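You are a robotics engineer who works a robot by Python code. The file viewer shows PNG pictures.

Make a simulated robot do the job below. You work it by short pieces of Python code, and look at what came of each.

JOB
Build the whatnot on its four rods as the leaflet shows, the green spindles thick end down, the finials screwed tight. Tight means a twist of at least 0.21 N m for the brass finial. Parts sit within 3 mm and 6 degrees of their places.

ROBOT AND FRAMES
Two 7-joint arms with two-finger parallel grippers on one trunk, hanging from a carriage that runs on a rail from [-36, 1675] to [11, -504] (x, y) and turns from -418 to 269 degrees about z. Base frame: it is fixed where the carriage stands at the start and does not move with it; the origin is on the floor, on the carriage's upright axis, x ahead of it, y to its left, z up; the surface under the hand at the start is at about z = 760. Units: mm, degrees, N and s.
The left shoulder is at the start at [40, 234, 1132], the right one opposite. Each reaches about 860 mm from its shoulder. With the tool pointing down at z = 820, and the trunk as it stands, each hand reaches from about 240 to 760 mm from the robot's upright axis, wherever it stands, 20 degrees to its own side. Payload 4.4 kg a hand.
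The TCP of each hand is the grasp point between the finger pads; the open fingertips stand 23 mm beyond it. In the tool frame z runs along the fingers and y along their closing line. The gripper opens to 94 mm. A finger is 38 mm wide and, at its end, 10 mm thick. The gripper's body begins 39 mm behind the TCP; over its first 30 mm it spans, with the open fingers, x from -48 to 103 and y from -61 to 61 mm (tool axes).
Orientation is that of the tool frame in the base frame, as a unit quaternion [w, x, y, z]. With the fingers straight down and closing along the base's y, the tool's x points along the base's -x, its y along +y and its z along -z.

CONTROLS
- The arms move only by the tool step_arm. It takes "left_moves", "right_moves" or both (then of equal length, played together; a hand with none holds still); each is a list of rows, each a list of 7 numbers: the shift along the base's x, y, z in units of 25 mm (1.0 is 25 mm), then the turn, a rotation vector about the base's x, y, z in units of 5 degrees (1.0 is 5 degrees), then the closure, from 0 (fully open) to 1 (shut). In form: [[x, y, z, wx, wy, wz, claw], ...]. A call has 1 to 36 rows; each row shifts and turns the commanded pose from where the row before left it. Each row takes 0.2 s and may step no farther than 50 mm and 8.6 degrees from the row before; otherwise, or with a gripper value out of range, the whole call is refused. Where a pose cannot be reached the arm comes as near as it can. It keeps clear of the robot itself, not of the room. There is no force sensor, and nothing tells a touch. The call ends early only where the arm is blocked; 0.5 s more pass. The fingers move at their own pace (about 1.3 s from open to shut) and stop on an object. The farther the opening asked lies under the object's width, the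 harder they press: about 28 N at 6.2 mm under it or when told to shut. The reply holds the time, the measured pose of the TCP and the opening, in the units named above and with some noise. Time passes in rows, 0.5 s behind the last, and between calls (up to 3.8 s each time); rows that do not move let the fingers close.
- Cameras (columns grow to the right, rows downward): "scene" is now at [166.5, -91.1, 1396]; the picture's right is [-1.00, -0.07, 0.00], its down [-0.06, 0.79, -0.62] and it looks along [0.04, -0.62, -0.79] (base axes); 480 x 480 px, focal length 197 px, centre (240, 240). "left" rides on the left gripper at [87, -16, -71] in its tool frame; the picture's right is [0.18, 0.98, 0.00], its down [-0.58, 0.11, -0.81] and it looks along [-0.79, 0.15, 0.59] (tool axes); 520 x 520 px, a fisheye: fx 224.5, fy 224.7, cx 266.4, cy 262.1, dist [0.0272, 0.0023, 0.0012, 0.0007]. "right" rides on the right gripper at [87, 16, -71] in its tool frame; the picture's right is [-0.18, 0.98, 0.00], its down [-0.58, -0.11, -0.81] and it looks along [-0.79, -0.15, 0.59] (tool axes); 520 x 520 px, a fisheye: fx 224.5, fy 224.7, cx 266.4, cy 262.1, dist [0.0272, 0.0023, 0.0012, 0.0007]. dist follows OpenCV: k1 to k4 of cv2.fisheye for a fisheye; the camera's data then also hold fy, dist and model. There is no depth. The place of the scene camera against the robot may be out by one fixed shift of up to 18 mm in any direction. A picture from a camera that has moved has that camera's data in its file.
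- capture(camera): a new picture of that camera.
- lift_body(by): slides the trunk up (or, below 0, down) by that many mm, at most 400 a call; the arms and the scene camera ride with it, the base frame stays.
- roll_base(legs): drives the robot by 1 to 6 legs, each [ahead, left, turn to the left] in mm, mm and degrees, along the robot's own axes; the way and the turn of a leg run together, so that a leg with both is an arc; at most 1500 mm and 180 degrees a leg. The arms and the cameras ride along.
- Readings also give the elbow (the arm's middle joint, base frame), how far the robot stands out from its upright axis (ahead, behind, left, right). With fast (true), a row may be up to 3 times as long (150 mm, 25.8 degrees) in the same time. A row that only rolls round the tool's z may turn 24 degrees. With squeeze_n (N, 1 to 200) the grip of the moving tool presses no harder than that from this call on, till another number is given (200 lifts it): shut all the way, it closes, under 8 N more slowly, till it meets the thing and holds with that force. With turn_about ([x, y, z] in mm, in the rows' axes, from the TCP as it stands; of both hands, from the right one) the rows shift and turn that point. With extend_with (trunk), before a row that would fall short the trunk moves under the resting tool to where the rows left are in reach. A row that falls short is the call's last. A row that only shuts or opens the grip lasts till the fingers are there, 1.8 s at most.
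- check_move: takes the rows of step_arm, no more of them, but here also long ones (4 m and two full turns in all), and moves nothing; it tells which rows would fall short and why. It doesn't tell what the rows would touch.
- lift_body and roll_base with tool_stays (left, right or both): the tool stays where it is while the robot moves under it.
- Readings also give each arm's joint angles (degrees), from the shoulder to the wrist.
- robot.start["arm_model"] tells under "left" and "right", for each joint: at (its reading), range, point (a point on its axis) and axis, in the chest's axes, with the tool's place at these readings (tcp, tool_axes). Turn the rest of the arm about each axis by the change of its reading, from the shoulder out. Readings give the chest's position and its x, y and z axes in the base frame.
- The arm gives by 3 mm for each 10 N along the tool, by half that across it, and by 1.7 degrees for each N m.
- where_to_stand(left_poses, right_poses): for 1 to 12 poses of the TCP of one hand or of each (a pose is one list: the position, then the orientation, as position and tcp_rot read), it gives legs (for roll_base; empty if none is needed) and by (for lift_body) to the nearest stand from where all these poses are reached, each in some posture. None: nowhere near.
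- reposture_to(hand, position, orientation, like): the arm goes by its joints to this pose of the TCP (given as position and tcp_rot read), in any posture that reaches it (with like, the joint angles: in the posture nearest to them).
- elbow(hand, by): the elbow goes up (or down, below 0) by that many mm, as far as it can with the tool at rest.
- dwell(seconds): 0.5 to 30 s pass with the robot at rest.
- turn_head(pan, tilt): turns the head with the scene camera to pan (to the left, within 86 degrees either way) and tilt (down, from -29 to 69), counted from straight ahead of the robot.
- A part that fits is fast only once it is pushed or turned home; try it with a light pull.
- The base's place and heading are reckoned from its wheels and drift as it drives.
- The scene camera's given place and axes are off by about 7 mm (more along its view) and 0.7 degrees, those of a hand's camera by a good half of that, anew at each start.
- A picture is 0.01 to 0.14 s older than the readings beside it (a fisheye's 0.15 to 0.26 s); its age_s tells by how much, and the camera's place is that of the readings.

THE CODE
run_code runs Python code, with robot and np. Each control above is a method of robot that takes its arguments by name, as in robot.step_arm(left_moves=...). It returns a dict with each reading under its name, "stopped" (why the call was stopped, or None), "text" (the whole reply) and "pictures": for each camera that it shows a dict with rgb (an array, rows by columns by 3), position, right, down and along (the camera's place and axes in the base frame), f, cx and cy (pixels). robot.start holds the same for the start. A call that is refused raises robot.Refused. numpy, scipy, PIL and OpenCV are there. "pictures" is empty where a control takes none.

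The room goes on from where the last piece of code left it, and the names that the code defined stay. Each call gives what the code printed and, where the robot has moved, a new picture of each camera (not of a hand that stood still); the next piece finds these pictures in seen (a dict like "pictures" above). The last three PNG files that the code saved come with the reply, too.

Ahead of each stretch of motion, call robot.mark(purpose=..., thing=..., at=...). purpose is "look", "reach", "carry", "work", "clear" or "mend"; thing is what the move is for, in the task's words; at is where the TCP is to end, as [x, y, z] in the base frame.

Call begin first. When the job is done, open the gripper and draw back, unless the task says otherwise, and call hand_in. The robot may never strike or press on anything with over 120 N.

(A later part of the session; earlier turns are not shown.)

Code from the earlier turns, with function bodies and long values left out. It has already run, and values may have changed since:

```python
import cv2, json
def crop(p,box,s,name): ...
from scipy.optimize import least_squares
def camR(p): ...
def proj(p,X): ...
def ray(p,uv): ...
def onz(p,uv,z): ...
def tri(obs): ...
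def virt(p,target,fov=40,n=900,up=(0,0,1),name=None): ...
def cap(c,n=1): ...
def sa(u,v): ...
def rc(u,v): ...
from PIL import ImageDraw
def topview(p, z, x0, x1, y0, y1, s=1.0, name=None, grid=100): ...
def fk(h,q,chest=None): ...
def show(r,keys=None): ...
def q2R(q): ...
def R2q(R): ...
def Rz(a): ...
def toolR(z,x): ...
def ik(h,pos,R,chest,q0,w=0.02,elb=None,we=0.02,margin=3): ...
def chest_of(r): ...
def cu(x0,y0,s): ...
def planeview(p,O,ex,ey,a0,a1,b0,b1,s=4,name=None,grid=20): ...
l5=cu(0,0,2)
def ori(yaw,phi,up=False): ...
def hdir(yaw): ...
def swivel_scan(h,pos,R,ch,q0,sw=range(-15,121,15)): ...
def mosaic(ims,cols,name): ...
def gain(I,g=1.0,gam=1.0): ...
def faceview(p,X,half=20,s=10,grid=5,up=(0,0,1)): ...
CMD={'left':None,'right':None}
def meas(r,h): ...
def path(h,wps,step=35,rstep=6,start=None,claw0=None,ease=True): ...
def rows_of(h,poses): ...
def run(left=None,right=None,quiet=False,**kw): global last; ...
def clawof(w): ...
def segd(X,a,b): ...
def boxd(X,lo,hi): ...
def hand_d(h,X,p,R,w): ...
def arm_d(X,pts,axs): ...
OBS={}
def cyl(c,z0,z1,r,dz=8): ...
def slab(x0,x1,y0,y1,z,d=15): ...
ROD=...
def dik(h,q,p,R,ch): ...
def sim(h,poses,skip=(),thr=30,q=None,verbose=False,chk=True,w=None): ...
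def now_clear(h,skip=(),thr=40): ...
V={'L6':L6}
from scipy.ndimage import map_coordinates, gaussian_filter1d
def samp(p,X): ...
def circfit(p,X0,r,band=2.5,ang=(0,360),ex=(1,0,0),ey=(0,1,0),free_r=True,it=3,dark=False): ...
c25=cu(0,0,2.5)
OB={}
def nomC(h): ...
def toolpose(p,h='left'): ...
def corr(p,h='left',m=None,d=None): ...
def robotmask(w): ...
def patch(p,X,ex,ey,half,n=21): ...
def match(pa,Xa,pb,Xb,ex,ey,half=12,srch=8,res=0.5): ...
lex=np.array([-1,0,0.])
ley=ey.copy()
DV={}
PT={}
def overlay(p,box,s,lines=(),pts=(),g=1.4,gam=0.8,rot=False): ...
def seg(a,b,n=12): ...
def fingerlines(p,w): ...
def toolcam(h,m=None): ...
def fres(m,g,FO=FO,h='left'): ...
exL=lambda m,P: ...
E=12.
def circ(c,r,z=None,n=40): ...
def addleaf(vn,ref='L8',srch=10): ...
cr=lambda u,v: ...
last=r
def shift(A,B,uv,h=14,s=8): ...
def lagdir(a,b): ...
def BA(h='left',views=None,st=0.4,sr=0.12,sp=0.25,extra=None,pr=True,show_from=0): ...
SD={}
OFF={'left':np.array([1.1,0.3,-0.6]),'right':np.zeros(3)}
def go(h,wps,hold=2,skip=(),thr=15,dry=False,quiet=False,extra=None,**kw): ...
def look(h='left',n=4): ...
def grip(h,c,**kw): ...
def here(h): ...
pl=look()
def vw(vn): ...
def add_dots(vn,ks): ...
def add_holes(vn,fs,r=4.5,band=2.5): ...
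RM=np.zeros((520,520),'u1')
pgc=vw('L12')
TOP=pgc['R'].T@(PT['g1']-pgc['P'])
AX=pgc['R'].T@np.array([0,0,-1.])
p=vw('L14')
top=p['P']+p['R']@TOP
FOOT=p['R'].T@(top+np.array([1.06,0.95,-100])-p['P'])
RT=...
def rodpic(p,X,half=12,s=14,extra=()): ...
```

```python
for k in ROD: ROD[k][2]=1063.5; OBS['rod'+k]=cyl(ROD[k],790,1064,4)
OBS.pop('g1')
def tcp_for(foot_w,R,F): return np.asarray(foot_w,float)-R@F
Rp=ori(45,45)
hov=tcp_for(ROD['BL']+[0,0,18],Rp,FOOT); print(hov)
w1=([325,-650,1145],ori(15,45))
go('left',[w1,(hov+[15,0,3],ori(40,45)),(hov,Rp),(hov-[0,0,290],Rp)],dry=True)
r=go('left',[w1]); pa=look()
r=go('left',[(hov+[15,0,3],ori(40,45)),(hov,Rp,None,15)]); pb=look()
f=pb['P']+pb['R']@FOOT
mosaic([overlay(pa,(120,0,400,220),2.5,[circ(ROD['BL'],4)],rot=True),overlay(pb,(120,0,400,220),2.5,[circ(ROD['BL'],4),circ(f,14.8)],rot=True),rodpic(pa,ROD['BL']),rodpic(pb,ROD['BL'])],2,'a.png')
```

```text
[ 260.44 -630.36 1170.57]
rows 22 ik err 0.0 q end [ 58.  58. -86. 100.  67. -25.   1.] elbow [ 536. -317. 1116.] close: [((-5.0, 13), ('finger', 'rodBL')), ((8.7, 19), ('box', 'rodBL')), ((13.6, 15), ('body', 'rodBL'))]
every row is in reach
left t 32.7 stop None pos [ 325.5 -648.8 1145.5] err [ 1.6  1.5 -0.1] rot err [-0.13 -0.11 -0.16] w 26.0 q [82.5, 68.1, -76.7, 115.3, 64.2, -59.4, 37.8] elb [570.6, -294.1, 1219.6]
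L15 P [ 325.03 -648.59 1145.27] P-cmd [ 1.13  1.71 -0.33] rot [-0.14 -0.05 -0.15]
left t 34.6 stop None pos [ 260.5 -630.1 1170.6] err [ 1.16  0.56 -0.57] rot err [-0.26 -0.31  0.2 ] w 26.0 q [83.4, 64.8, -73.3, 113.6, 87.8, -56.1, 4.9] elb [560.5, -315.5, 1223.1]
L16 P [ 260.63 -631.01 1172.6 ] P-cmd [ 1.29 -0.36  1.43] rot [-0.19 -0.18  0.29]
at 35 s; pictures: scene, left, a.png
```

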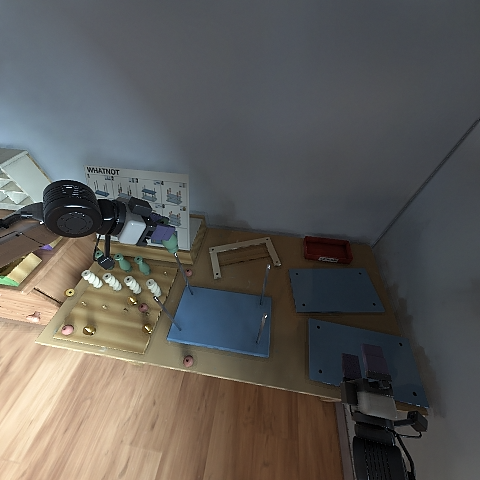

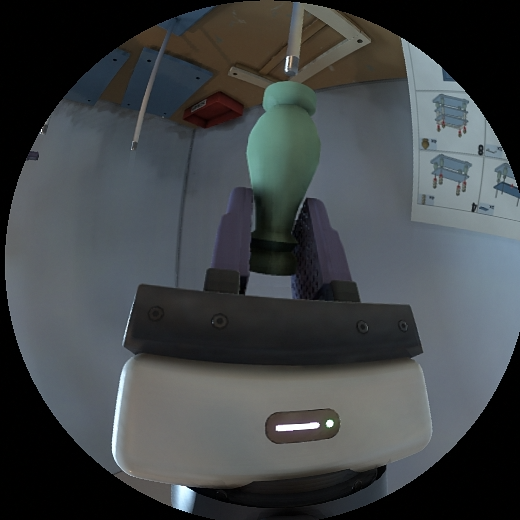

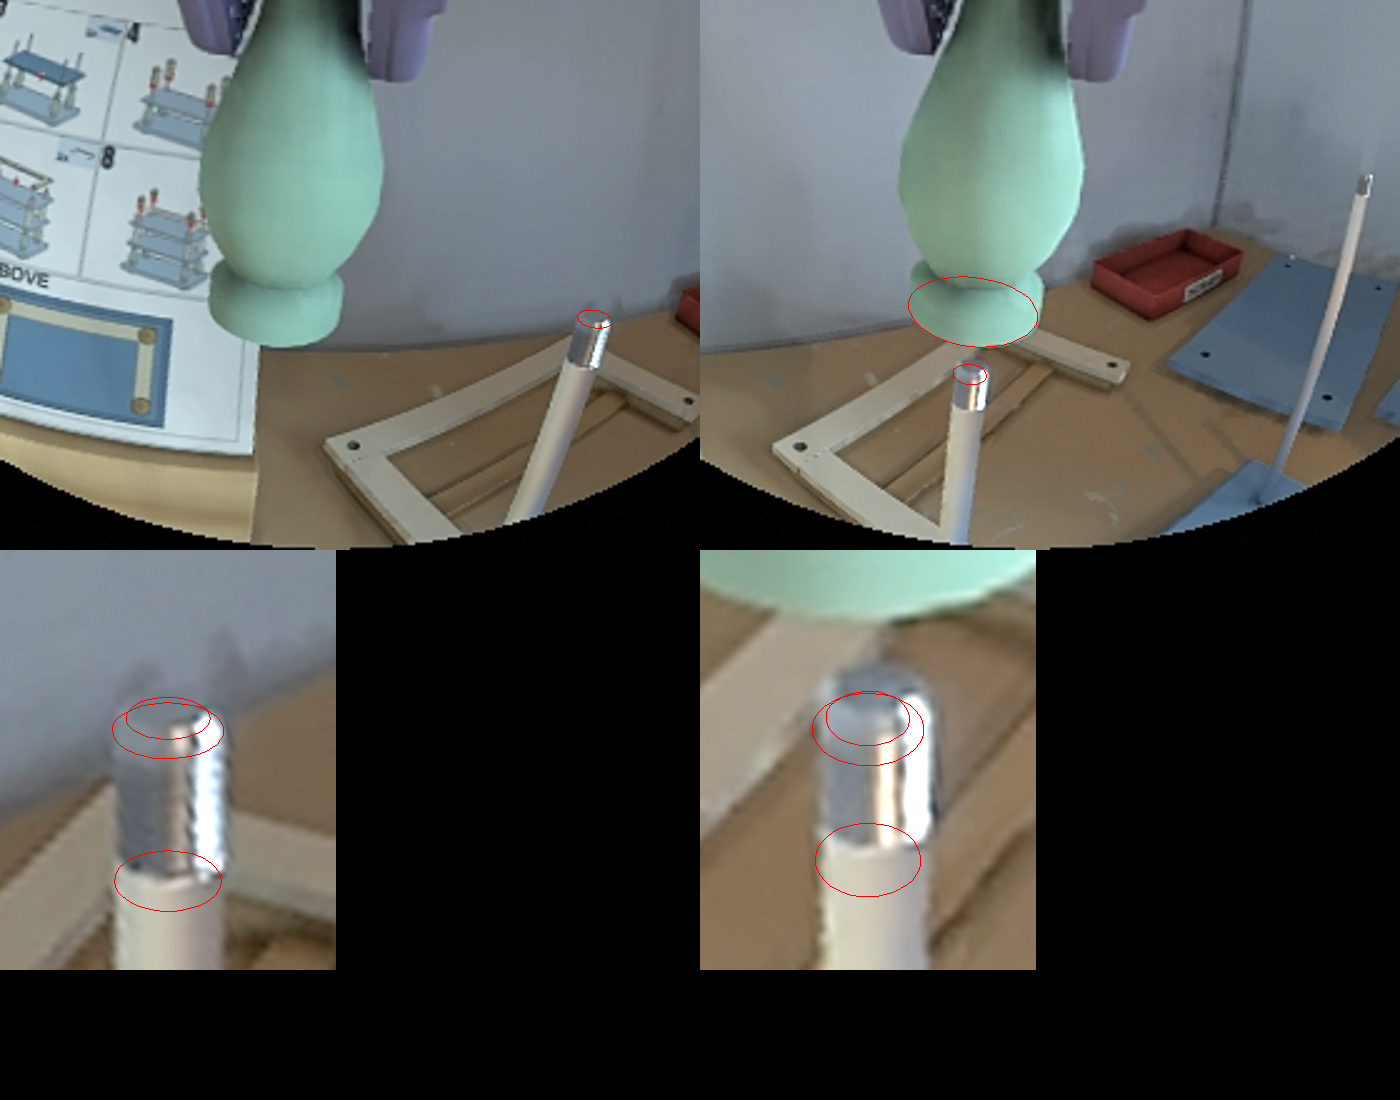

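```python
SH=11.5
def rodfit(p,X,zr=(-30,-14),band=3.0,zband=3.0,shoulder=True):
    """X: guess of top centre. returns top centre moved sideways and vertically to fit the picture, radius"""
    X=np.array(X,float); a=X-p['position']; a[2]=0; a/=np.linalg.norm(a); r=np.cross(a,[0,0,1]); Z=np.array([0,0,1.])
    t=np.arange(-4-band,4+band+.01,0.1); zs=np.linspace(zr[0],zr[1],20)
    I=samp(p,X+t[None,:,None]*r+zs[:,None,None]*Z)
    g=np.linalg.norm(gaussian_filter1d(I,2,axis=1,order=1,mode='nearest'),axis=-1); g=np.sqrt(g).mean(0)
    best=max((g[i]+g[i+d],i,d) for d in range(76,87) for i in range(len(t)-d))
    _,i,d=best; X=X+r*(t[i]+d*0.05)
    if shoulder:
        an=np.radians(np.linspace(-45,45,13)); zz=np.arange(-SH-zband,-SH+zband,0.1)
        I=samp(p,X+4*(np.sin(an)[:,None,None]*r-np.cos(an)[:,None,None]*a)+zz[None,:,None]*Z)
        G=np.linalg.norm(gaussian_filter1d(I,3,axis=1,order=1,mode='nearest'),axis=-1); G=(G/G.max(1,keepdims=True)).mean(0)
        X=X+Z*(zz[G.argmax()]+SH)
    return X,d*0.05
def rodpic(p,X,half=12,s=12,extra=()):
    a=np.asarray(X,float)-p['position']; dist=np.linalg.norm(a); a/=dist; r=np.cross(a,[0,0,1]); r/=np.linalg.norm(r); u=np.cross(r,a)
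    I=gain(planeview(p,X,r,u,-half,half,-half*1.8,half*0.5+4,s,grid=0),1.5,.75); D=ImageDraw.Draw(I)
    def T(Y):
        d=Y-p['position']; Y=p['position']+d*(dist/(d@a))[:,None]; return [(((y-X)@r+half)*s,(half*0.5+4-(y-X)@u)*s) for y in Y]
    for ln in [circ(X,2.8),circ(X,4,X[2]-SH),circ(X,4,X[2]-24)]+list(extra): D.line(T(ln),fill=(255,0,0))
    D.text((2,2),p.get('name',''),fill=(255,255,0))
    return I
def add_rod(vn,k,**kw):
    p=vw(vn); X,rr=rodfit(p,ROD[k],**kw); OB[(vn,'rod'+k)]=proj(p,X); print(vn,k,X-ROD[k],round(rr,2)); return rodpic(p,X)
ims=[add_rod(v,k) for v,k in [('L6','FR'),('L7','FR'),('L6','BR'),('L7','BR'),('L16','BR'),('L6','FL'),('L7','FL'),('L6','BL'),('L8','BL'),('L15','BL'),('L16','BL')]]
mosaic(ims,6,'a.png')
add_holes('L15',['rh2','rh3'],r=4.8); add_holes('L16',['rh2','rh3','s2BL','s2FL'],r=4.8,band=3.5); add_dots('L15',[0,1]); print(addleaf('L15'),addleaf('L16'))
```

```text
L6 FR [-0.32 -0.31 -1.6 ] 4.05
L7 FR [-0.09  0.23 -0.3 ] 4.05
L6 BR [0.28 0.1  0.9 ] 3.8
L7 BR [-0.08  0.05 -1.2 ] 4.1
L16 BR [-0.45  1.43  2.5 ] 3.8
L6 FL [-0.05 -0.25  1.2 ] 3.85
L7 FL [0.  0.  1.2] 3.8
L6 BL [-0.05 -0.09  1.  ] 3.9
L8 BL [ 0.84 -0.33  1.6 ] 3.9
L15 BL [-0.04  0.03  0.4 ] 4.05
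L16 BL [-0.45  0.32  2.5 ] 4.05
L15 rh2 [-0.91  0.34  0.  ] 4.66 0.22
L15 rh3 [-2.04  0.81  0.  ] 4.76 0.32
L16 rh2 [-1.77 -0.15  0.  ] 4.84 0.26
L16 rh3 [-4.27 -0.53  0.  ] 4.43 0.37
L16 s2BL [-4.96 -0.14  0.  ] 4.47 0.37
L16 s2FL [0.61 0.44 0.  ] 5.21 0.71
L15 0 [ 0.02  0.16 -0.29] 5.4 0.39
L15 1 [-1.    0.03 -0.05] 5.88 0.38
0 0
at 35 s; pictures: a.png
```

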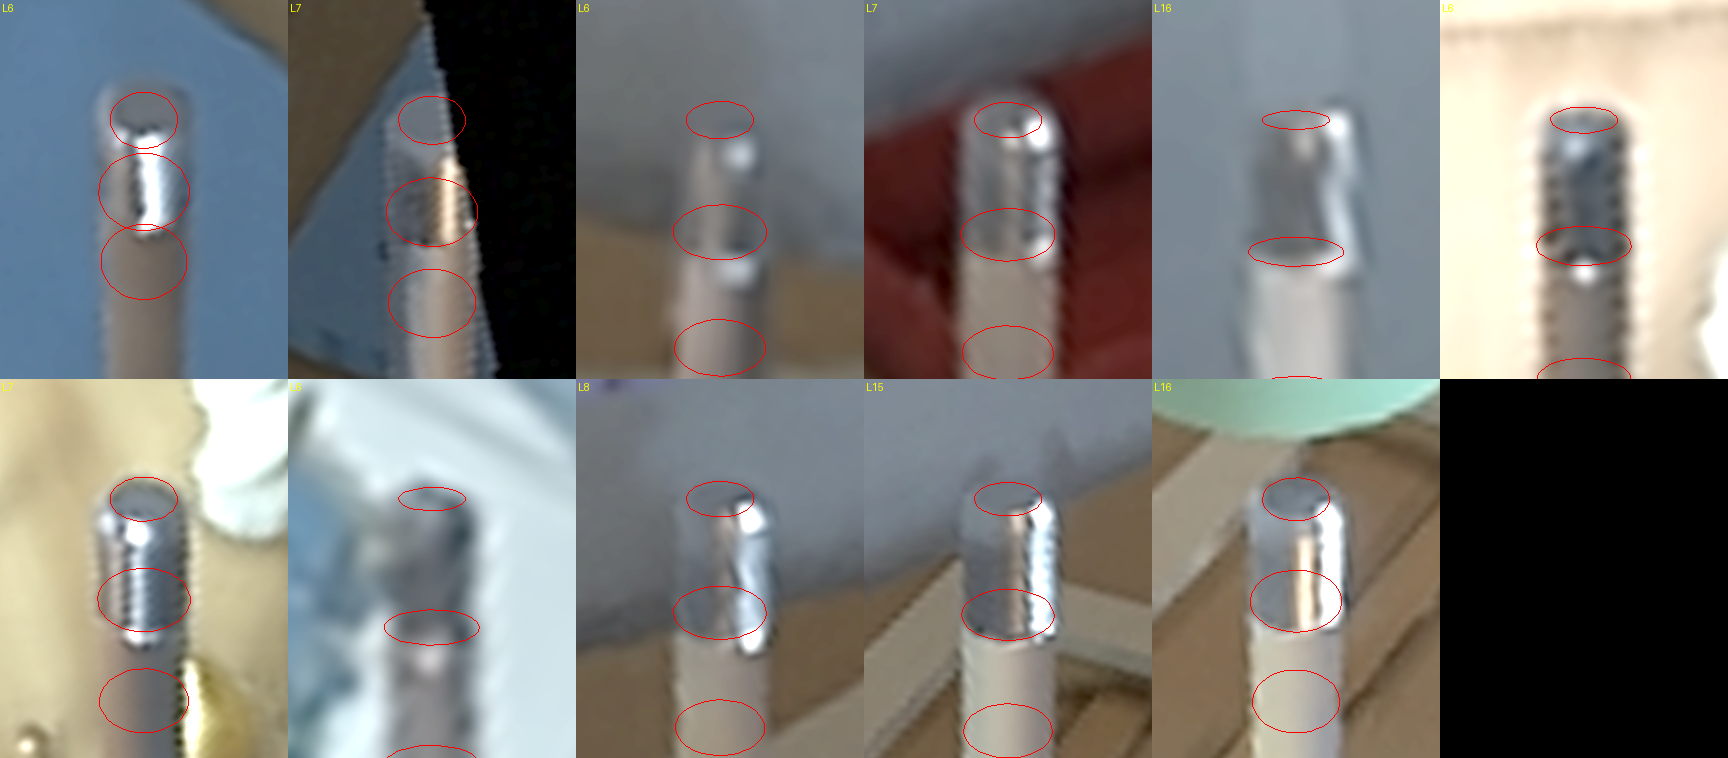

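```python
OB.pop(('L16','s2FL')); OB.pop(('L15','dot1'))
p=vw('L16'); X,rr,e=circfit(p,onz(p,[400-(1328-700)/2.5-.5,220-398/2.5-.5],791),4.8,band=3,dark=True); print(X,rr,e,PT['s2FL']); OB[('L16','s2FL')]=proj(p,X)
BA(extra=exL,st=0.7,sr=0.15,show_from=0)
for k in ROD: print(k,PT['rod'+k],SD['rod'+k])
p=vw('L16'); f=p['P']+p['R']@FOOT; print('foot',f,'foot-rod',f-PT['rodBL'],'in view frame',(f-PT['rodBL'])@hdir(45),(f-PT['rodBL'])@hdir(135))
X,rr,e=circfit(p,f,14.8,band=2,ang=(-25,115)); print(X-f,rr,e)
```

```text
[-170.97 -672.15  791.  ] 4.613554270549045 0.2675050087396394 [-162.69 -673.15  791.23]
mount [-5.08 -3.27  2.59 -0.43 -0.01 -0.13] +- [0.25 0.27 0.22 0.1  0.13 0.12]
L6 23 [ 0.73  0.27  0.32  0.09 -0.17  0.13] rms 0.12 []
L7 22 [-3.84  0.49  2.02 -0.12  0.16  0.02] rms 0.11 []
L8 35 [-1.63  1.74  0.99 -0.01 -0.02 -0.03] rms 0.12 []
L9 25 [-1.45  3.97  5.42  0.85 -0.04 -0.06] rms 0.06 []
L10 11 [-2.08  3.11  7.72  0.18 -0.1  -0.09] rms 0.15 []
L11 12 [-0.58 -0.13  0.28  0.01  0.05  0.01] rms 0.21 []
L12 4 [ 0.04 -0.21 -0.43 -0.06 -0.12 -0.1 ] rms 0.08 []
L14 13 [-0.13  0.61 -0.25  0.04 -0.05  0.04] rms 0.06 []
L15 4 [-0.07 -0.72  0.4   0.06 -0.    0.07] rms 0.09 []
L16 6 [ 0.73 -0.15 -0.96 -0.06 -0.08  0.02] rms 0.04 []
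FR [  -9.64 -513.97 1063.86] [1.06 0.98 0.8 ]
BR [  -5.97 -643.89 1064.65] [0.97 0.99 0.73]
FL [ 253.53 -508.3  1063.57] [1.81 0.7  1.23]
BL [ 253.79 -638.08 1064.63] [0.5  0.64 0.53]
foot [ 254.97 -639.03 1082.58] foot-rod [ 1.18 -0.95 17.94] in view frame -0.1650723376746442 -1.5049326034245376
[-0.12  0.06  0.  ] 14.870522383768003 0.0965711551683937
at 35 s; pictures: none, as the robot has not moved
```

```python
for k in ROD: ROD[k]=PT['rod'+k].copy()
HOLES=['rh1','rh2','rh3','rh4','s2BL','s2FL','s2BR','s2FR']
def visible(p,X,mask=None):
    uv=proj(p,X); 
    if (np.asarray(X)-p['position'])@p['along']<0: return False
    u,v=np.round(uv).astype(int); m=RM if mask is None else mask
    return 0<=u<520 and 0<=v<520 and m[v,u]>0
def localize(vn,rods=(),holes=None,st=0.7,sr=0.15,pr=True,sp=0.25):
    h='left' if vn[0]=='L' else 'right'
    p=vw(vn); ims=[]
    for f in (HOLES if holes is None else holes):
        if f in PT and visible(p,PT[f]):
            X,rr,e=circfit(p,PT[f],4.7,band=3.5,dark=True)
            if 4.1<rr<5.4 and e<0.4: OB[(vn,f)]=proj(p,X)
    for k in rods:
        X,rr=rodfit(p,ROD[k]); OB[(vn,'rod'+k)]=proj(p,X); ims.append(rodpic(p,X))
    fs=[f for v,f in OB if v==vn and f in PT]; uv=np.array([OB[(vn,f)] for f in fs]); X=np.array([PT[f] for f in fs])
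    s=least_squares(lambda d:np.r_[((proj(corr(V[vn],h,None,d),X)-uv)/sp).ravel(),d[:3]/st,d[3:]/sr],np.zeros(6),loss='soft_l1',f_scale=2)
    DV[vn]=s.x; p=vw(vn)
    if pr: print(vn,'d',s.x,dict(zip(fs,(proj(p,X)-uv).round(1).tolist())))
    return p,ims
def offs(p,k,F,yaw):
    f=p['P']+p['R']@F; d=f-ROD[k]; print('foot-rod',d,'depth',round(d@hdir(yaw),2),'side',round(d@hdir(yaw+90),2)); return d
def nudge(h,d,R=None,**kw): return go(h,[(here(h)+np.array(d,float),R)],**kw)
r=nudge('left',[-1.2,0.95,-12],step=8)
p=look(); p,ims=localize(p['name'],['BL','BR']); d=offs(p,'BL',FOOT,45); mosaic(ims,3,'a.png')
```

```text
left t 35.7 stop None pos [ 258.5 -628.5 1158.9] err [ 0.36  1.21 -0.27] rot err [-0.21 -0.22 -0.24] w 26.0 q [82.1, 64.9, -73.7, 114.0, 87.0, -54.8, 4.5] elb [560.6, -313.1, 1219.2]
L17 P [ 258.99 -628.88 1159.95] P-cmd [0.85 0.83 0.78] rot [-0.24 -0.2  -0.24]
L17 d [ 0.83 -1.08 -0.01 -0.02  0.01  0.17] {'rh2': [0.0, 0.0], 'rh3': [0.2, 0.0], 's2BL': [0.0, -0.0], 's2FL': [-0.3, -0.0], 'rodBL': [0.0, -0.0], 'rodBR': [0.2, 0.1]}
foot-rod [-0.51  0.29  6.25] depth 0.15 side 0.57
at 36 s; pictures: scene, left, a.png
```

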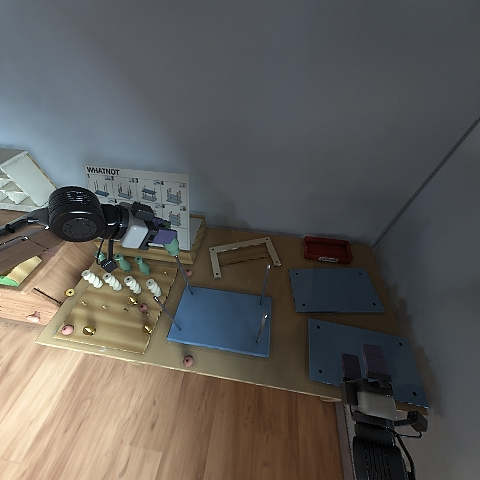

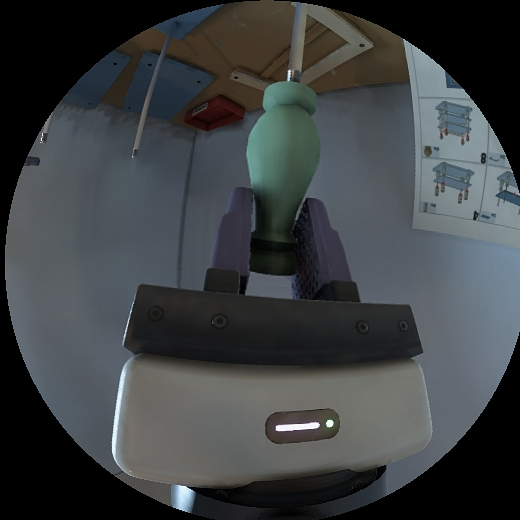

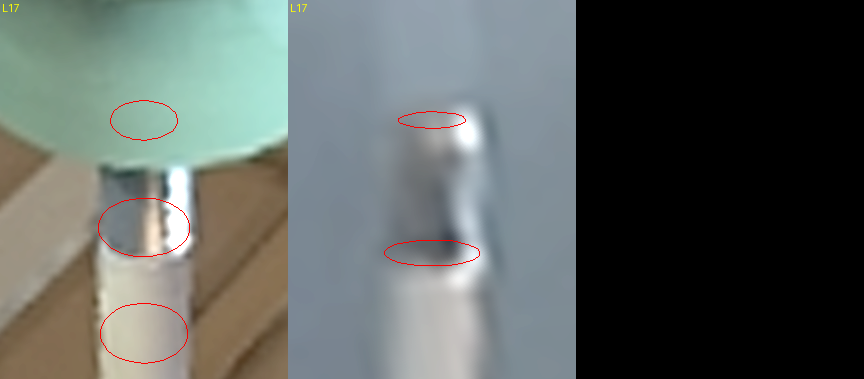

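```python
FT={'FR':[('L6',l5(592,184)),('L7',c25(477,65))],'BR':[('L6',l5(563,318)),('L7',c25(477,244))],'FL':[('L6',l5(839,267)),('L7',c25(899,134))],'BL':[('L6',l5(785,364)),('L7',c25(835,297)),('L8',c25(575,65))]}
for k,o in FT.items():
    X,e=tri([(vw(v),uv) for v,uv in o]); print(k,X,X-ROD[k],e)
def footfit(p,F,r=14.85,yaw=45):
    f=p['P']+p['R']@F; X,rr,e=circfit(p,f,r,band=3,ang=(90-yaw-70,90-yaw+70)); print('foot moved in hand',X-f,round(rr,2),round(e,2)); return X-f,rr,e
r=nudge('left',[0.4,-0.3,-15],step=6)
p=look(); footfit(p,FOOT); offs(p,'BL',FOOT,45)
```

```text
FR [  -7.45 -515.36  794.75] [   2.19   -1.39 -269.11] [array([ 0., -0.]), array([-0.,  0.])]
BR [  -4.27 -643.18  805.34] [   1.7     0.71 -259.3 ] [array([ 0.4, -1.3]), array([-0.3,  1.4])]
FL [ 249.33 -508.3   803.05] [  -4.19    0.   -260.52] [array([ 0.3, -0.4]), array([-0.3,  0.5])]
BL [ 255.4  -638.71  799.04] [   1.61   -0.63 -265.59] [array([-0.1,  0. ]), array([ 0.1, -0. ]), array([-0.1,  0. ])]
left t 37.0 stop None pos [ 257.9 -629.7 1143.5] err [-0.64  0.31 -0.67] rot err [-0.07 -0.28 -0.26] w 26.0 q [80.5, 65.1, -74.2, 113.9, 85.9, -53.3, 4.2] elb [562.4, -311.3, 1214.5]
L18 P [ 259.87 -630.63 1144.  ] P-cmd [ 1.33 -0.62 -0.18] rot [-0.14 -0.2  -0.13]
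foot moved in hand [-0.11  0.05  0.  ] 14.99 0.08
foot-rod [-0.45 -0.2  -9.72] depth 0.46 side 0.18
at 37 s; pictures: scene, left
```

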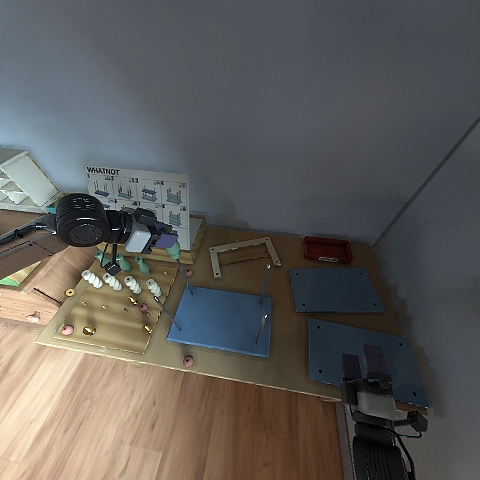

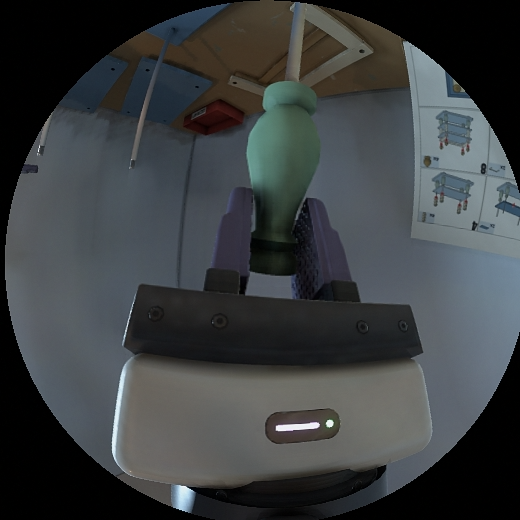

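```python
fz=(p['P']+p['R']@FOOT)[2]
r=nudge('left',[0,0,815-fz],step=20)
p=look(); footfit(p,FOOT); offs(p,'BL',FOOT,45)
overlay(p,(100,0,480,300),3.5,[seg(ROD['BL'],ROD['BL']-[0,0,270],30),seg(ROD['BR'],ROD['BR']-[0,0,270],30)]+[circ(ROD['BL'],4,z) for z in (790,795,800)],g=1.5,rot=True).save('a.png')
```

```text
left t 40.1 stop None pos [ 259.3 -629.4  901.8] err [ 0.76  0.61 -2.46] rot err [-0.36 -0.12 -0.17] w 26.0 q [59.7, 59.9, -85.7, 103.3, 67.2, -27.2, 2.8] elb [545.5, -316.7, 1127.5]
L19 P [ 259.76 -629.95  903.41] P-cmd [ 1.22  0.06 -0.85] rot [-0.35  0.03 -0.16]
foot moved in hand [0.28 0.68 0.  ] 15.07 0.08
foot-rod [  -0.93    0.17 -250.25] depth 0.54 side 0.78
at 40 s; pictures: scene, left, a.png
```

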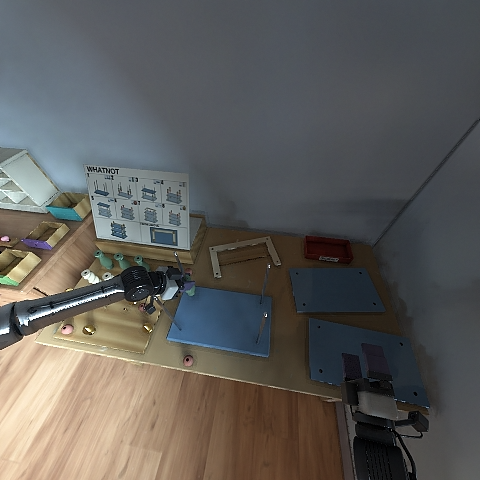

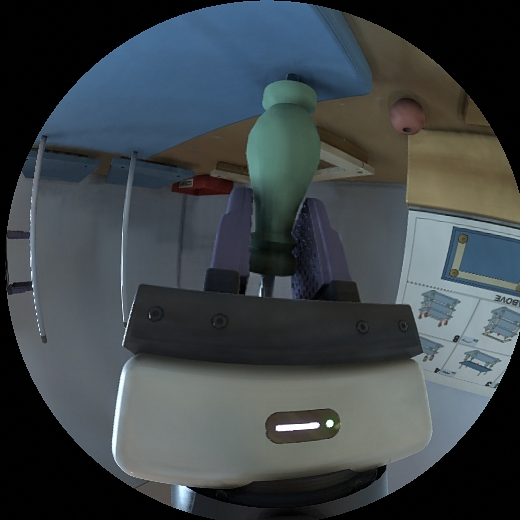

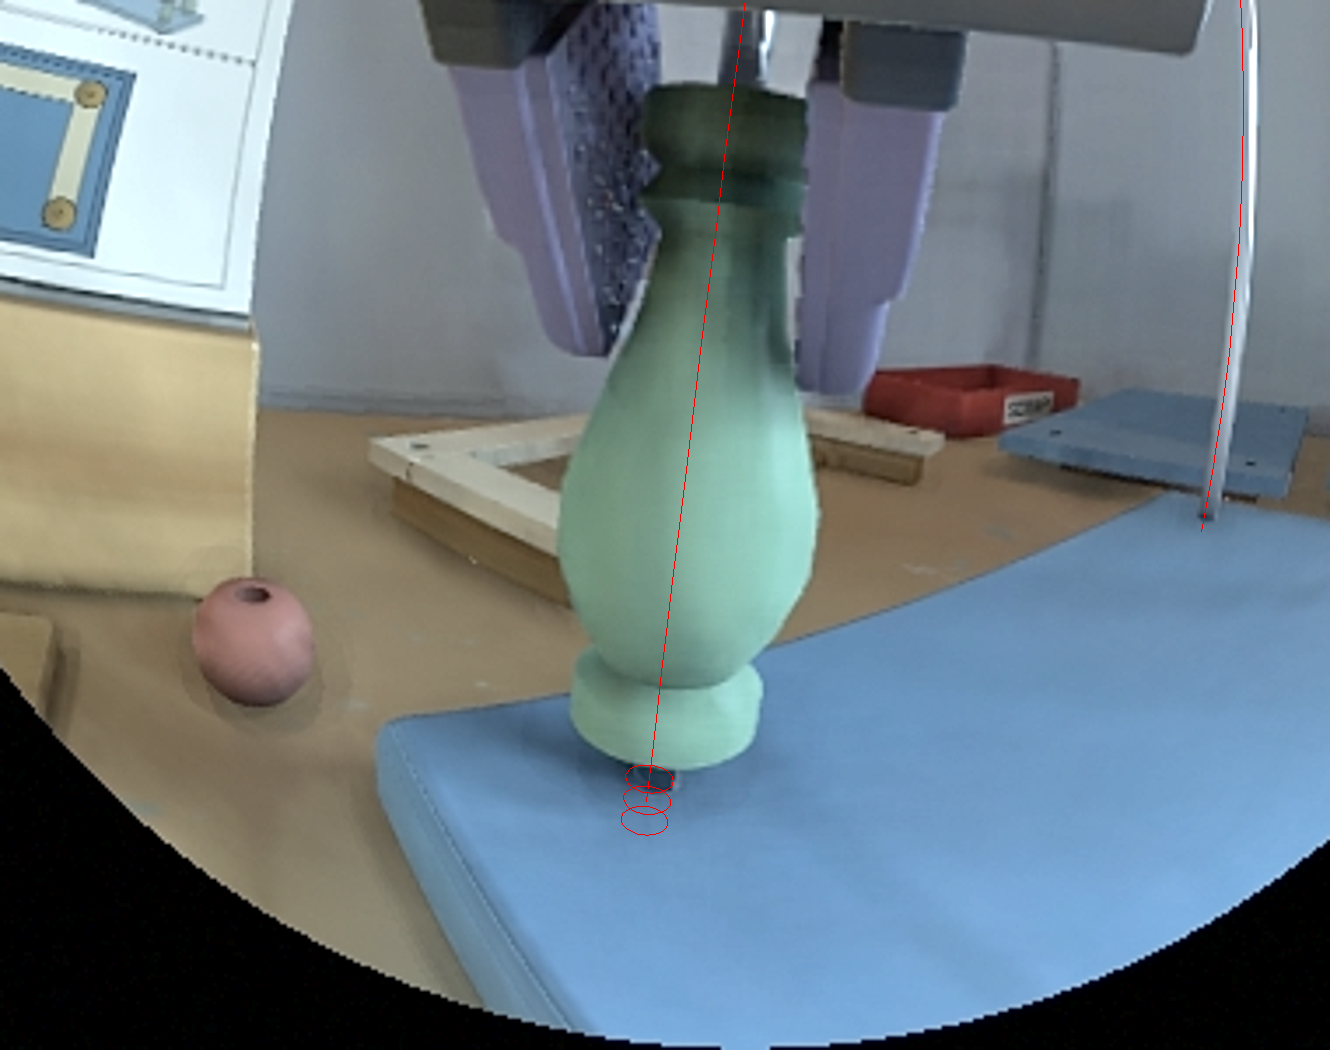

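```python
r=nudge('left',[0,0,-13.7],step=10,hold=0)
robot.mark(purpose='clear',thing='green spindle',at=[292,-598,905])
r=grip('left',clawof(58))
OBS['gBL']=cyl(ROD['BL'],800,900,17); OBS['base']=slab(-42,290,-680,-472,800)
pre=PT['g2']-E*hdir(0); pre[2]=908
back=here('left')-45*hdir(45)+[0,0,22]
w=[(back,None),([400,-640,935],ori(20,45)),(pre+[-10,0,15],ori(0,45)),(pre,None,None,20)]
go('left',w,dry=True)
robot.mark(purpose='reach',thing='green spindle',at=[487,-700,860])
r=go('left',w); p=look()
overlay(p,(100,0,480,300),3.5,[circ(PT['g2'],15),circ(PT['g3'],15),circ(PT['g4'],15)],g=1.5,rot=True).save('a.png')
```

```text
left t 41.0 stop None pos [ 259.7 -628.8  889.5] err [ 1.16  1.21 -1.06] rot err [-0.36 -0.12 -0.17] w 26.0 q [58.5, 59.1, -85.9, 101.9, 66.7, -26.0, 2.4] elb [540.8, -316.1, 1119.2]
left t 41.7 stop None pos [ 258.5 -628.6  888.5] err [-0.04  1.41 -2.06] rot err [ 0.26 -0.02 -0.2 ] w 58.5 q [58.7, 59.0, -86.1, 101.8, 67.5, -26.3, 2.1] elb [539.3, -317.8, 1118.2]
rows 13 ik err 0.0 q end [ 56.  65. -76.  84.  50. -31.  39.] elbow [ 561. -287. 1133.] close: [((9.7, 0), ('finger', 'gBL')), ((15.8, 10), ('finger', 'g2')), ((23.0, 0), ('finger', 'rodBL')), ((24.1, 0), ('box', 'rodBL')), ((29.0, 0), ('body', 'rodBL')), ((29.7, 0), ('body', 'rodFL'))]
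every row is in reach
left t 44.6 stop None pos [ 485.5 -700.1  907.5] err [ 0.17  0.14 -1.1 ] rot err [-0.08 -0.06 -0.15] w 58.5 q [56.2, 64.8, -77.0, 83.4, 50.3, -30.3, 38.0] elb [558.2, -289.2, 1132.0]
L20 P [ 486.98 -700.55  908.41] P-cmd [ 1.65 -0.31 -0.19] rot [-0.02  0.16 -0.13]
at 45 s; pictures: scene, left, a.png
```

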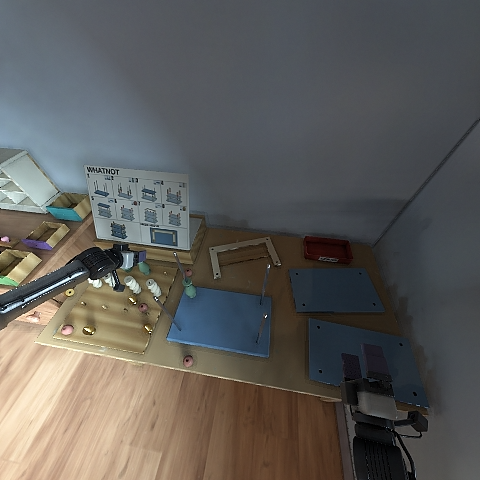

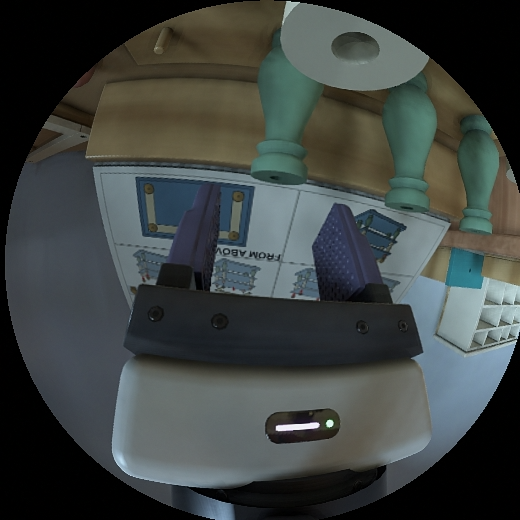

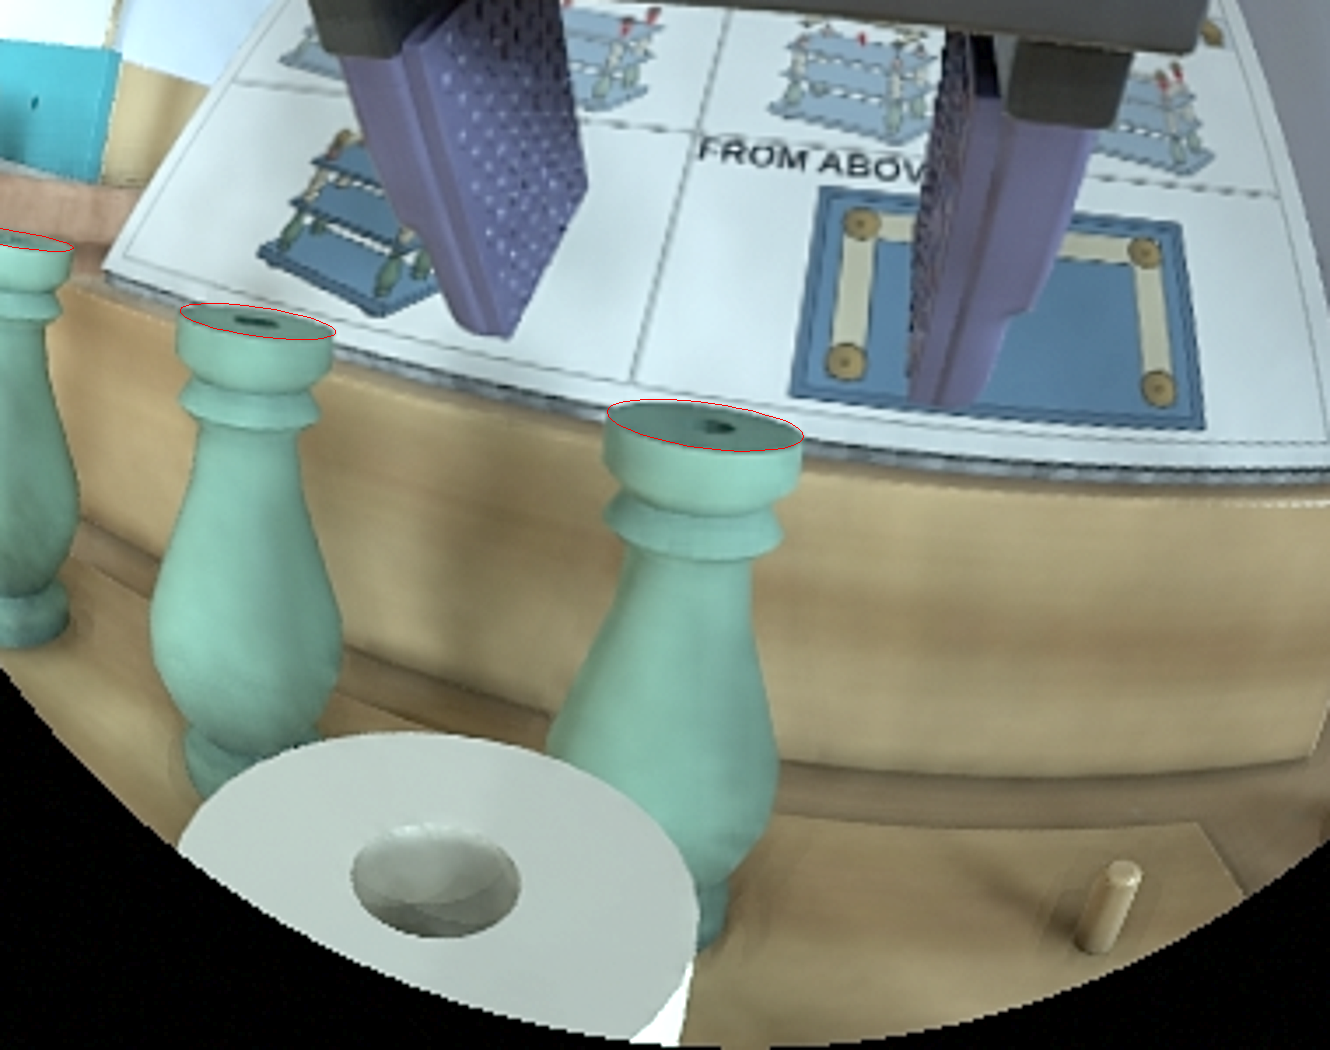

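```python
def topfit(vn,f,r=14.9,band=2.0):
    p=vw(vn); X,rr,e=circfit(p,PT[f],r,band=band); OB[(vn,f)]=proj(p,X); print(vn,f,X-PT[f],round(rr,2),round(e,2))
for f in ['g2','g3']: topfit('L20',f)
add_holes('L20',['w2'],r=4.2,band=1.5); add_dots('L20',[0,1,2])
BA(extra=exL,st=0.7,sr=0.15,show_from=10)
for f in ['g2','g3','g4','w1','w2','w3','rodFR','rodBR','rodFL','rodBL']: print(f,PT[f],SD[f])
ch=chest_of(last)
def clear_q(h,q,ch,names,w=26):
    p,R,pts,axs=fk(h,q,ch); out={}
    for n in names:
        D=hand_d(h,OBS[n],p,R,w); D.update(arm_d(OBS[n],pts,axs)); k=min(D,key=lambda k:D[k].min()); out[n]=(k,int(D[k].min()))
    return out
for rod,yaws,others in (('BR',(35,45,60,80),['rodFR','rodFL','rodBL']),('FR',(0,20,45),['rodFL'])):
  for yaw in yaws:
    for z in (1170,890):
        R=ori(yaw,45); pos=tcp_for(ROD[rod],R,FOOT); pos[2]=z
        D,o=swivel_scan('left',pos,R,ch,[40,30,-30,100,60,-60,60],sw=range(0,151,30))
        print(rod,yaw,z,[(s,int(el[2]),[v[1] for v in clear_q('left',q,ch,others).values()]) for s,q,el in o])
```

```text
L20 g2 [-0.19  1.73  0.  ] 14.64 0.36
L20 g3 [-1.14  1.48  0.  ] 14.82 0.48
L20 w2 [-0.27  0.65  0.  ] 4.63 0.19
L20 0 [-0.36 -0.01  0.03] 5.49 0.4
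L20 1 [-0.48 -0.14  0.24] 5.55 0.26
L20 2 [-0.23  0.11 -0.2 ] 5.46 0.37
mount [-5.07 -3.29  2.58 -0.45 -0.01 -0.13] +- [0.24 0.25 0.21 0.1  0.12 0.11]
L17 6 [ 0.62 -0.77  0.03 -0.03 -0.01  0.13] rms 0.07 []
L20 6 [ 0.04 -0.31  0.15  0.05 -0.06  0.02] rms 0.04 []
g2 [ 486.57 -712.02  870.65] [0.48 0.61 0.45]
g3 [ 571.52 -709.94  870.75] [0.84 0.81 0.59]
g4 [ 657.65 -708.19  870.37] [2.44 1.52 1.52]
w1 [ 399.16 -629.45  860.17] [0.57 0.74 0.98]
w2 [ 484.98 -627.33  859.84] [0.67 0.72 0.89]
w3 [ 571.08 -625.07  859.43] [1.76 0.97 1.62]
rodFR [  -9.75 -513.65 1063.77] [1.02 0.93 0.73]
rodBR [  -6.13 -643.37 1064.57] [0.93 0.91 0.64]
rodFL [ 252.98 -507.99 1063.66] [1.77 0.68 1.21]
rodBL [ 253.59 -637.86 1064.62] [0.47 0.6  0.49]
BR 35 1170 [(0, 997, [71, 102, 186]), (30, 1033, [93, -1, 114]), (60, 1130, [93, 55, 119]), (90, 1263, [93, 165, 197]), (120, 1396, [93, 189, 209]), (150, 1493, [93, 189, 209])]
BR 35 890 [(0, 886, [12, 117, 145]), (30, 915, [14, 57, 146]), (60, 995, [15, 0, 120]), (90, 1103, [15, -36, 88]), (120, 1212, [15, 33, 86])]
BR 45 1170 [(0, 1000, [81, 88, 170]), (30, 1035, [105, -7, 104]), (60, 1131, [105, 63, 119]), (90, 1263, [105, 167, 199]), (120, 1394, [105, 174, 199]), (150, 1490, [105, 174, 199])]
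BR 45 890 [(0, 889, [30, 101, 125]), (30, 917, [30, 44, 125]), (60, 996, [30, -9, 108]), (90, 1103, [30, -36, 80]), (120, 1211, [30, 26, 76])]
BR 60 1170 [(0, 1007, [94, 70, 148]), (30, 1042, [124, -16, 92]), (60, 1135, [124, 71, 119]), (90, 1262, [124, 162, 167]), (120, 1390, [124, 162, 167])]
BR 60 890 [(0, 896, [50, 80, 97]), (30, 924, [50, 23, 98]), (60, 1000, [50, -26, 85]), (90, 1104, [50, -23, 63]), (120, 1209, [50, 23, 58])]
BR 80 1170 [(30, 1056, [124, -17, 77]), (60, 1143, [124, 78, 115]), (90, 1262, [124, 160, 139]), (120, 1381, [124, 160, 139])]
BR 80 890 [(0, 913, [65, 61, 75]), (30, 938, [65, 1, 76]), (60, 1009, [65, -33, 54]), (90, 1106, [65, -3, 36]), (120, 1203, [65, 33, 33])]
FR 0 1170 [(90, 1265, [144]), (120, 1413, [228]), (150, 1520, [228])]
FR 0 890 [(0, 863, [199]), (30, 894, [143]), (60, 980, [57]), (90, 1097, [-5]), (120, 1214, [88])]
FR 20 1170 [(60, 1116, [14]), (90, 1266, [161]), (120, 1416, [217]), (150, 1526, [217])]
FR 20 890 [(0, 860, [179]), (30, 891, [143]), (60, 978, [62]), (90, 1095, [1]), (120, 1213, [55])]
FR 45 1170 [(30, 1006, [16]), (60, 1116, [58]), (90, 1266, [173]), (120, 1416, [199]), (150, 1526, [199])]
FR 45 890 [(0, 860, [126]), (30, 891, [119]), (60, 977, [67]), (90, 1095, [17]), (120, 1213, [29])]
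at 45 s; pictures: none, as the robot has not moved
```

```python
for k in ROD: ROD[k]=PT['rod'+k].copy(); OBS['rod'+k]=cyl(ROD[k],800,1065,4)
def raise_elbow(h,q,dz,ch):
    p,R,pts,_=fk(h,q,ch); z0=pts[3][2]; q=np.array(q,float)
    for i in range(400):
        pp,RR,pts,axs=fk(h,q,ch)
        if abs(pts[3][2]-z0-dz)<1: break
        J=np.vstack([np.cross(axs,pp-pts).T,200*axs.T]); n=np.linalg.svd(J)[2][-1]
        g=sum(np.cross(axs[j],pts[3]-pts[j])[2]*n[j] for j in range(3))
        if abs(g)<8: break
        q=q+np.degrees(n*np.clip((z0+dz-pts[3][2])/g,-0.02,0.02)); q,_=dik(h,q,p,R,ch)
    return q
OBS['head']=slab(-110,130,-400,-200,1410,20)
g=PT['g2']-E*hdir(0); g[2]=860
def carry_wps(g,rod,yaw,F,zh=18):
    R=ori(yaw,45); hov=tcp_for(ROD[rod]+[0,0,zh],R,F)
    return [(g+[0,0,30],None,None,15),(g+[-15,20,190],None),(np.array([330,(g[1]+hov[1])/2+10,hov[2]+5]),ori(yaw*0.4,45)),(hov+[30,0,4],R),(hov,R,None,15)],hov
for yaw in (40,45):
  w,hov=carry_wps(g,'BR',yaw,FOOT)
  q=sim('left',path('left',[(g,None,1.0)]+w),skip=['g2'],chk=False,w=26)
  for dz in (100,130,160):
    q2=raise_elbow('left',q,dz,ch); print(yaw,dz,q2.round(),fk('left',q2,ch)[2][3])
    sim('left',path('left',[(hov-[0,0,281],None)],start=(hov,ori(yaw,45))),skip=['g2','rodBR'],chk=False,q=q2,w=26,thr=50)
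```

```text
rows 26 ik err 0.0 q end [ 84.  28. -74. 110.  59. -71.  43.] elbow [ 381. -471. 1205.] close: [((13.4, 1), ('body', 'w2')), ((19.0, 2), ('cam', 'w2')), ((19.8, 1), ('bracket', 'w2')), ((23.1, 1), ('finger', 'w2')), ((23.2, 1), ('body', 'w1')), ((24.3, 1), ('body', 'w3'))]
40 100 [103.  29. -97. 110.  66. -54.  53.] [ 388.62 -461.88 1305.03]
rows 10 ik err 0.0 q end [  73.   25. -106.   98.   28.  -41.   65.] elbow [ 366. -461. 1124.] close: [((-33.4, 9), ('fore', 'rodFL')), ((-19.3, 9), ('fore2', 'rodFL')), ((23.7, 5), ('body', 'rodFR')), ((35.7, 7), ('wrist', 'rodFR')), ((43.7, 8), ('flange', 'rodFR')), ((48.4, 7), ('fore', 'rodFR'))]
40 130 [ 108.   28. -104.  110.   67.  -49.   56.] [ 384.02 -456.47 1334.04]
rows 10 ik err 0.0 q end [  77.   24. -111.   98.   27.  -39.   70.] elbow [ 360. -469. 1142.] close: [((-20.6, 9), ('fore', 'rodFL')), ((-12.1, 9), ('fore2', 'rodFL')), ((23.7, 5), ('body', 'rodFR')), ((36.9, 7), ('wrist', 'rodFR')), ((43.7, 8), ('flange', 'rodFR')), ((48.4, 7), ('fore', 'rodFR'))]
40 160 [ 114.   27. -111.  110.   68.  -43.   59.] [ 375.49 -449.35 1364.69]
rows 10 ik err 0.0 q end [  80.   23. -115.   98.   25.  -38.   76.] elbow [ 353. -475. 1160.] close: [((-8.0, 9), ('fore', 'rodFL')), ((-1.8, 9), ('fore2', 'rodFL')), ((23.7, 5), ('body', 'rodFR')), ((38.1, 7), ('wrist', 'rodFR')), ((43.7, 8), ('flange', 'rodFR')), ((48.4, 7), ('fore', 'rodFR'))]
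rows 26 ik err 0.0 q end [ 84.  29. -73. 109.  63. -68.  37.] elbow [ 386. -469. 1205.] close: [((13.4, 1), ('body', 'w2')), ((19.0, 2), ('cam', 'w2')), ((19.8, 1), ('bracket', 'w2')), ((23.0, 1), ('finger', 'w2')), ((23.1, 1), ('body', 'w1')), ((24.3, 1), ('body', 'w3'))]
45 100 [103.  30. -97. 109.  70. -50.  46.] [ 393.95 -459.61 1304.12]
rows 10 ik err 0.0 q end [  73.   26. -105.   97.   32.  -37.   57.] elbow [ 371. -459. 1123.] close: [((-33.3, 9), ('fore', 'rodFL')), ((-13.5, 9), ('fore2', 'rodFL')), ((31.9, 9), ('body', 'rodFR')), ((44.8, 7), ('wrist', 'rodFR'))]
45 130 [ 108.   29. -104.  109.   71.  -45.   48.] [ 388.94 -454.07 1334.53]
rows 10 ik err 0.0 q end [  77.   25. -110.   97.   30.  -35.   63.] elbow [ 365. -467. 1142.] close: [((-21.5, 9), ('fore', 'rodFL')), ((-8.0, 9), ('fore2', 'rodFL')), ((31.9, 9), ('body', 'rodFR')), ((46.0, 7), ('wrist', 'rodFR'))]
45 160 [ 114.   27. -111.  109.   73.  -39.   51.] [ 380.33 -447.29 1364.52]
rows 10 ik err 0.0 q end [  80.   24. -114.   97.   28.  -33.   68.] elbow [ 359. -473. 1158.] close: [((-10.8, 9), ('fore', 'rodFL')), ((-0.1, 9), ('fore2', 'rodFL')), ((31.9, 9), ('body', 'rodFR')), ((47.2, 7), ('wrist', 'rodFR'))]
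at 45 s; pictures: none, as the robot has not moved
```

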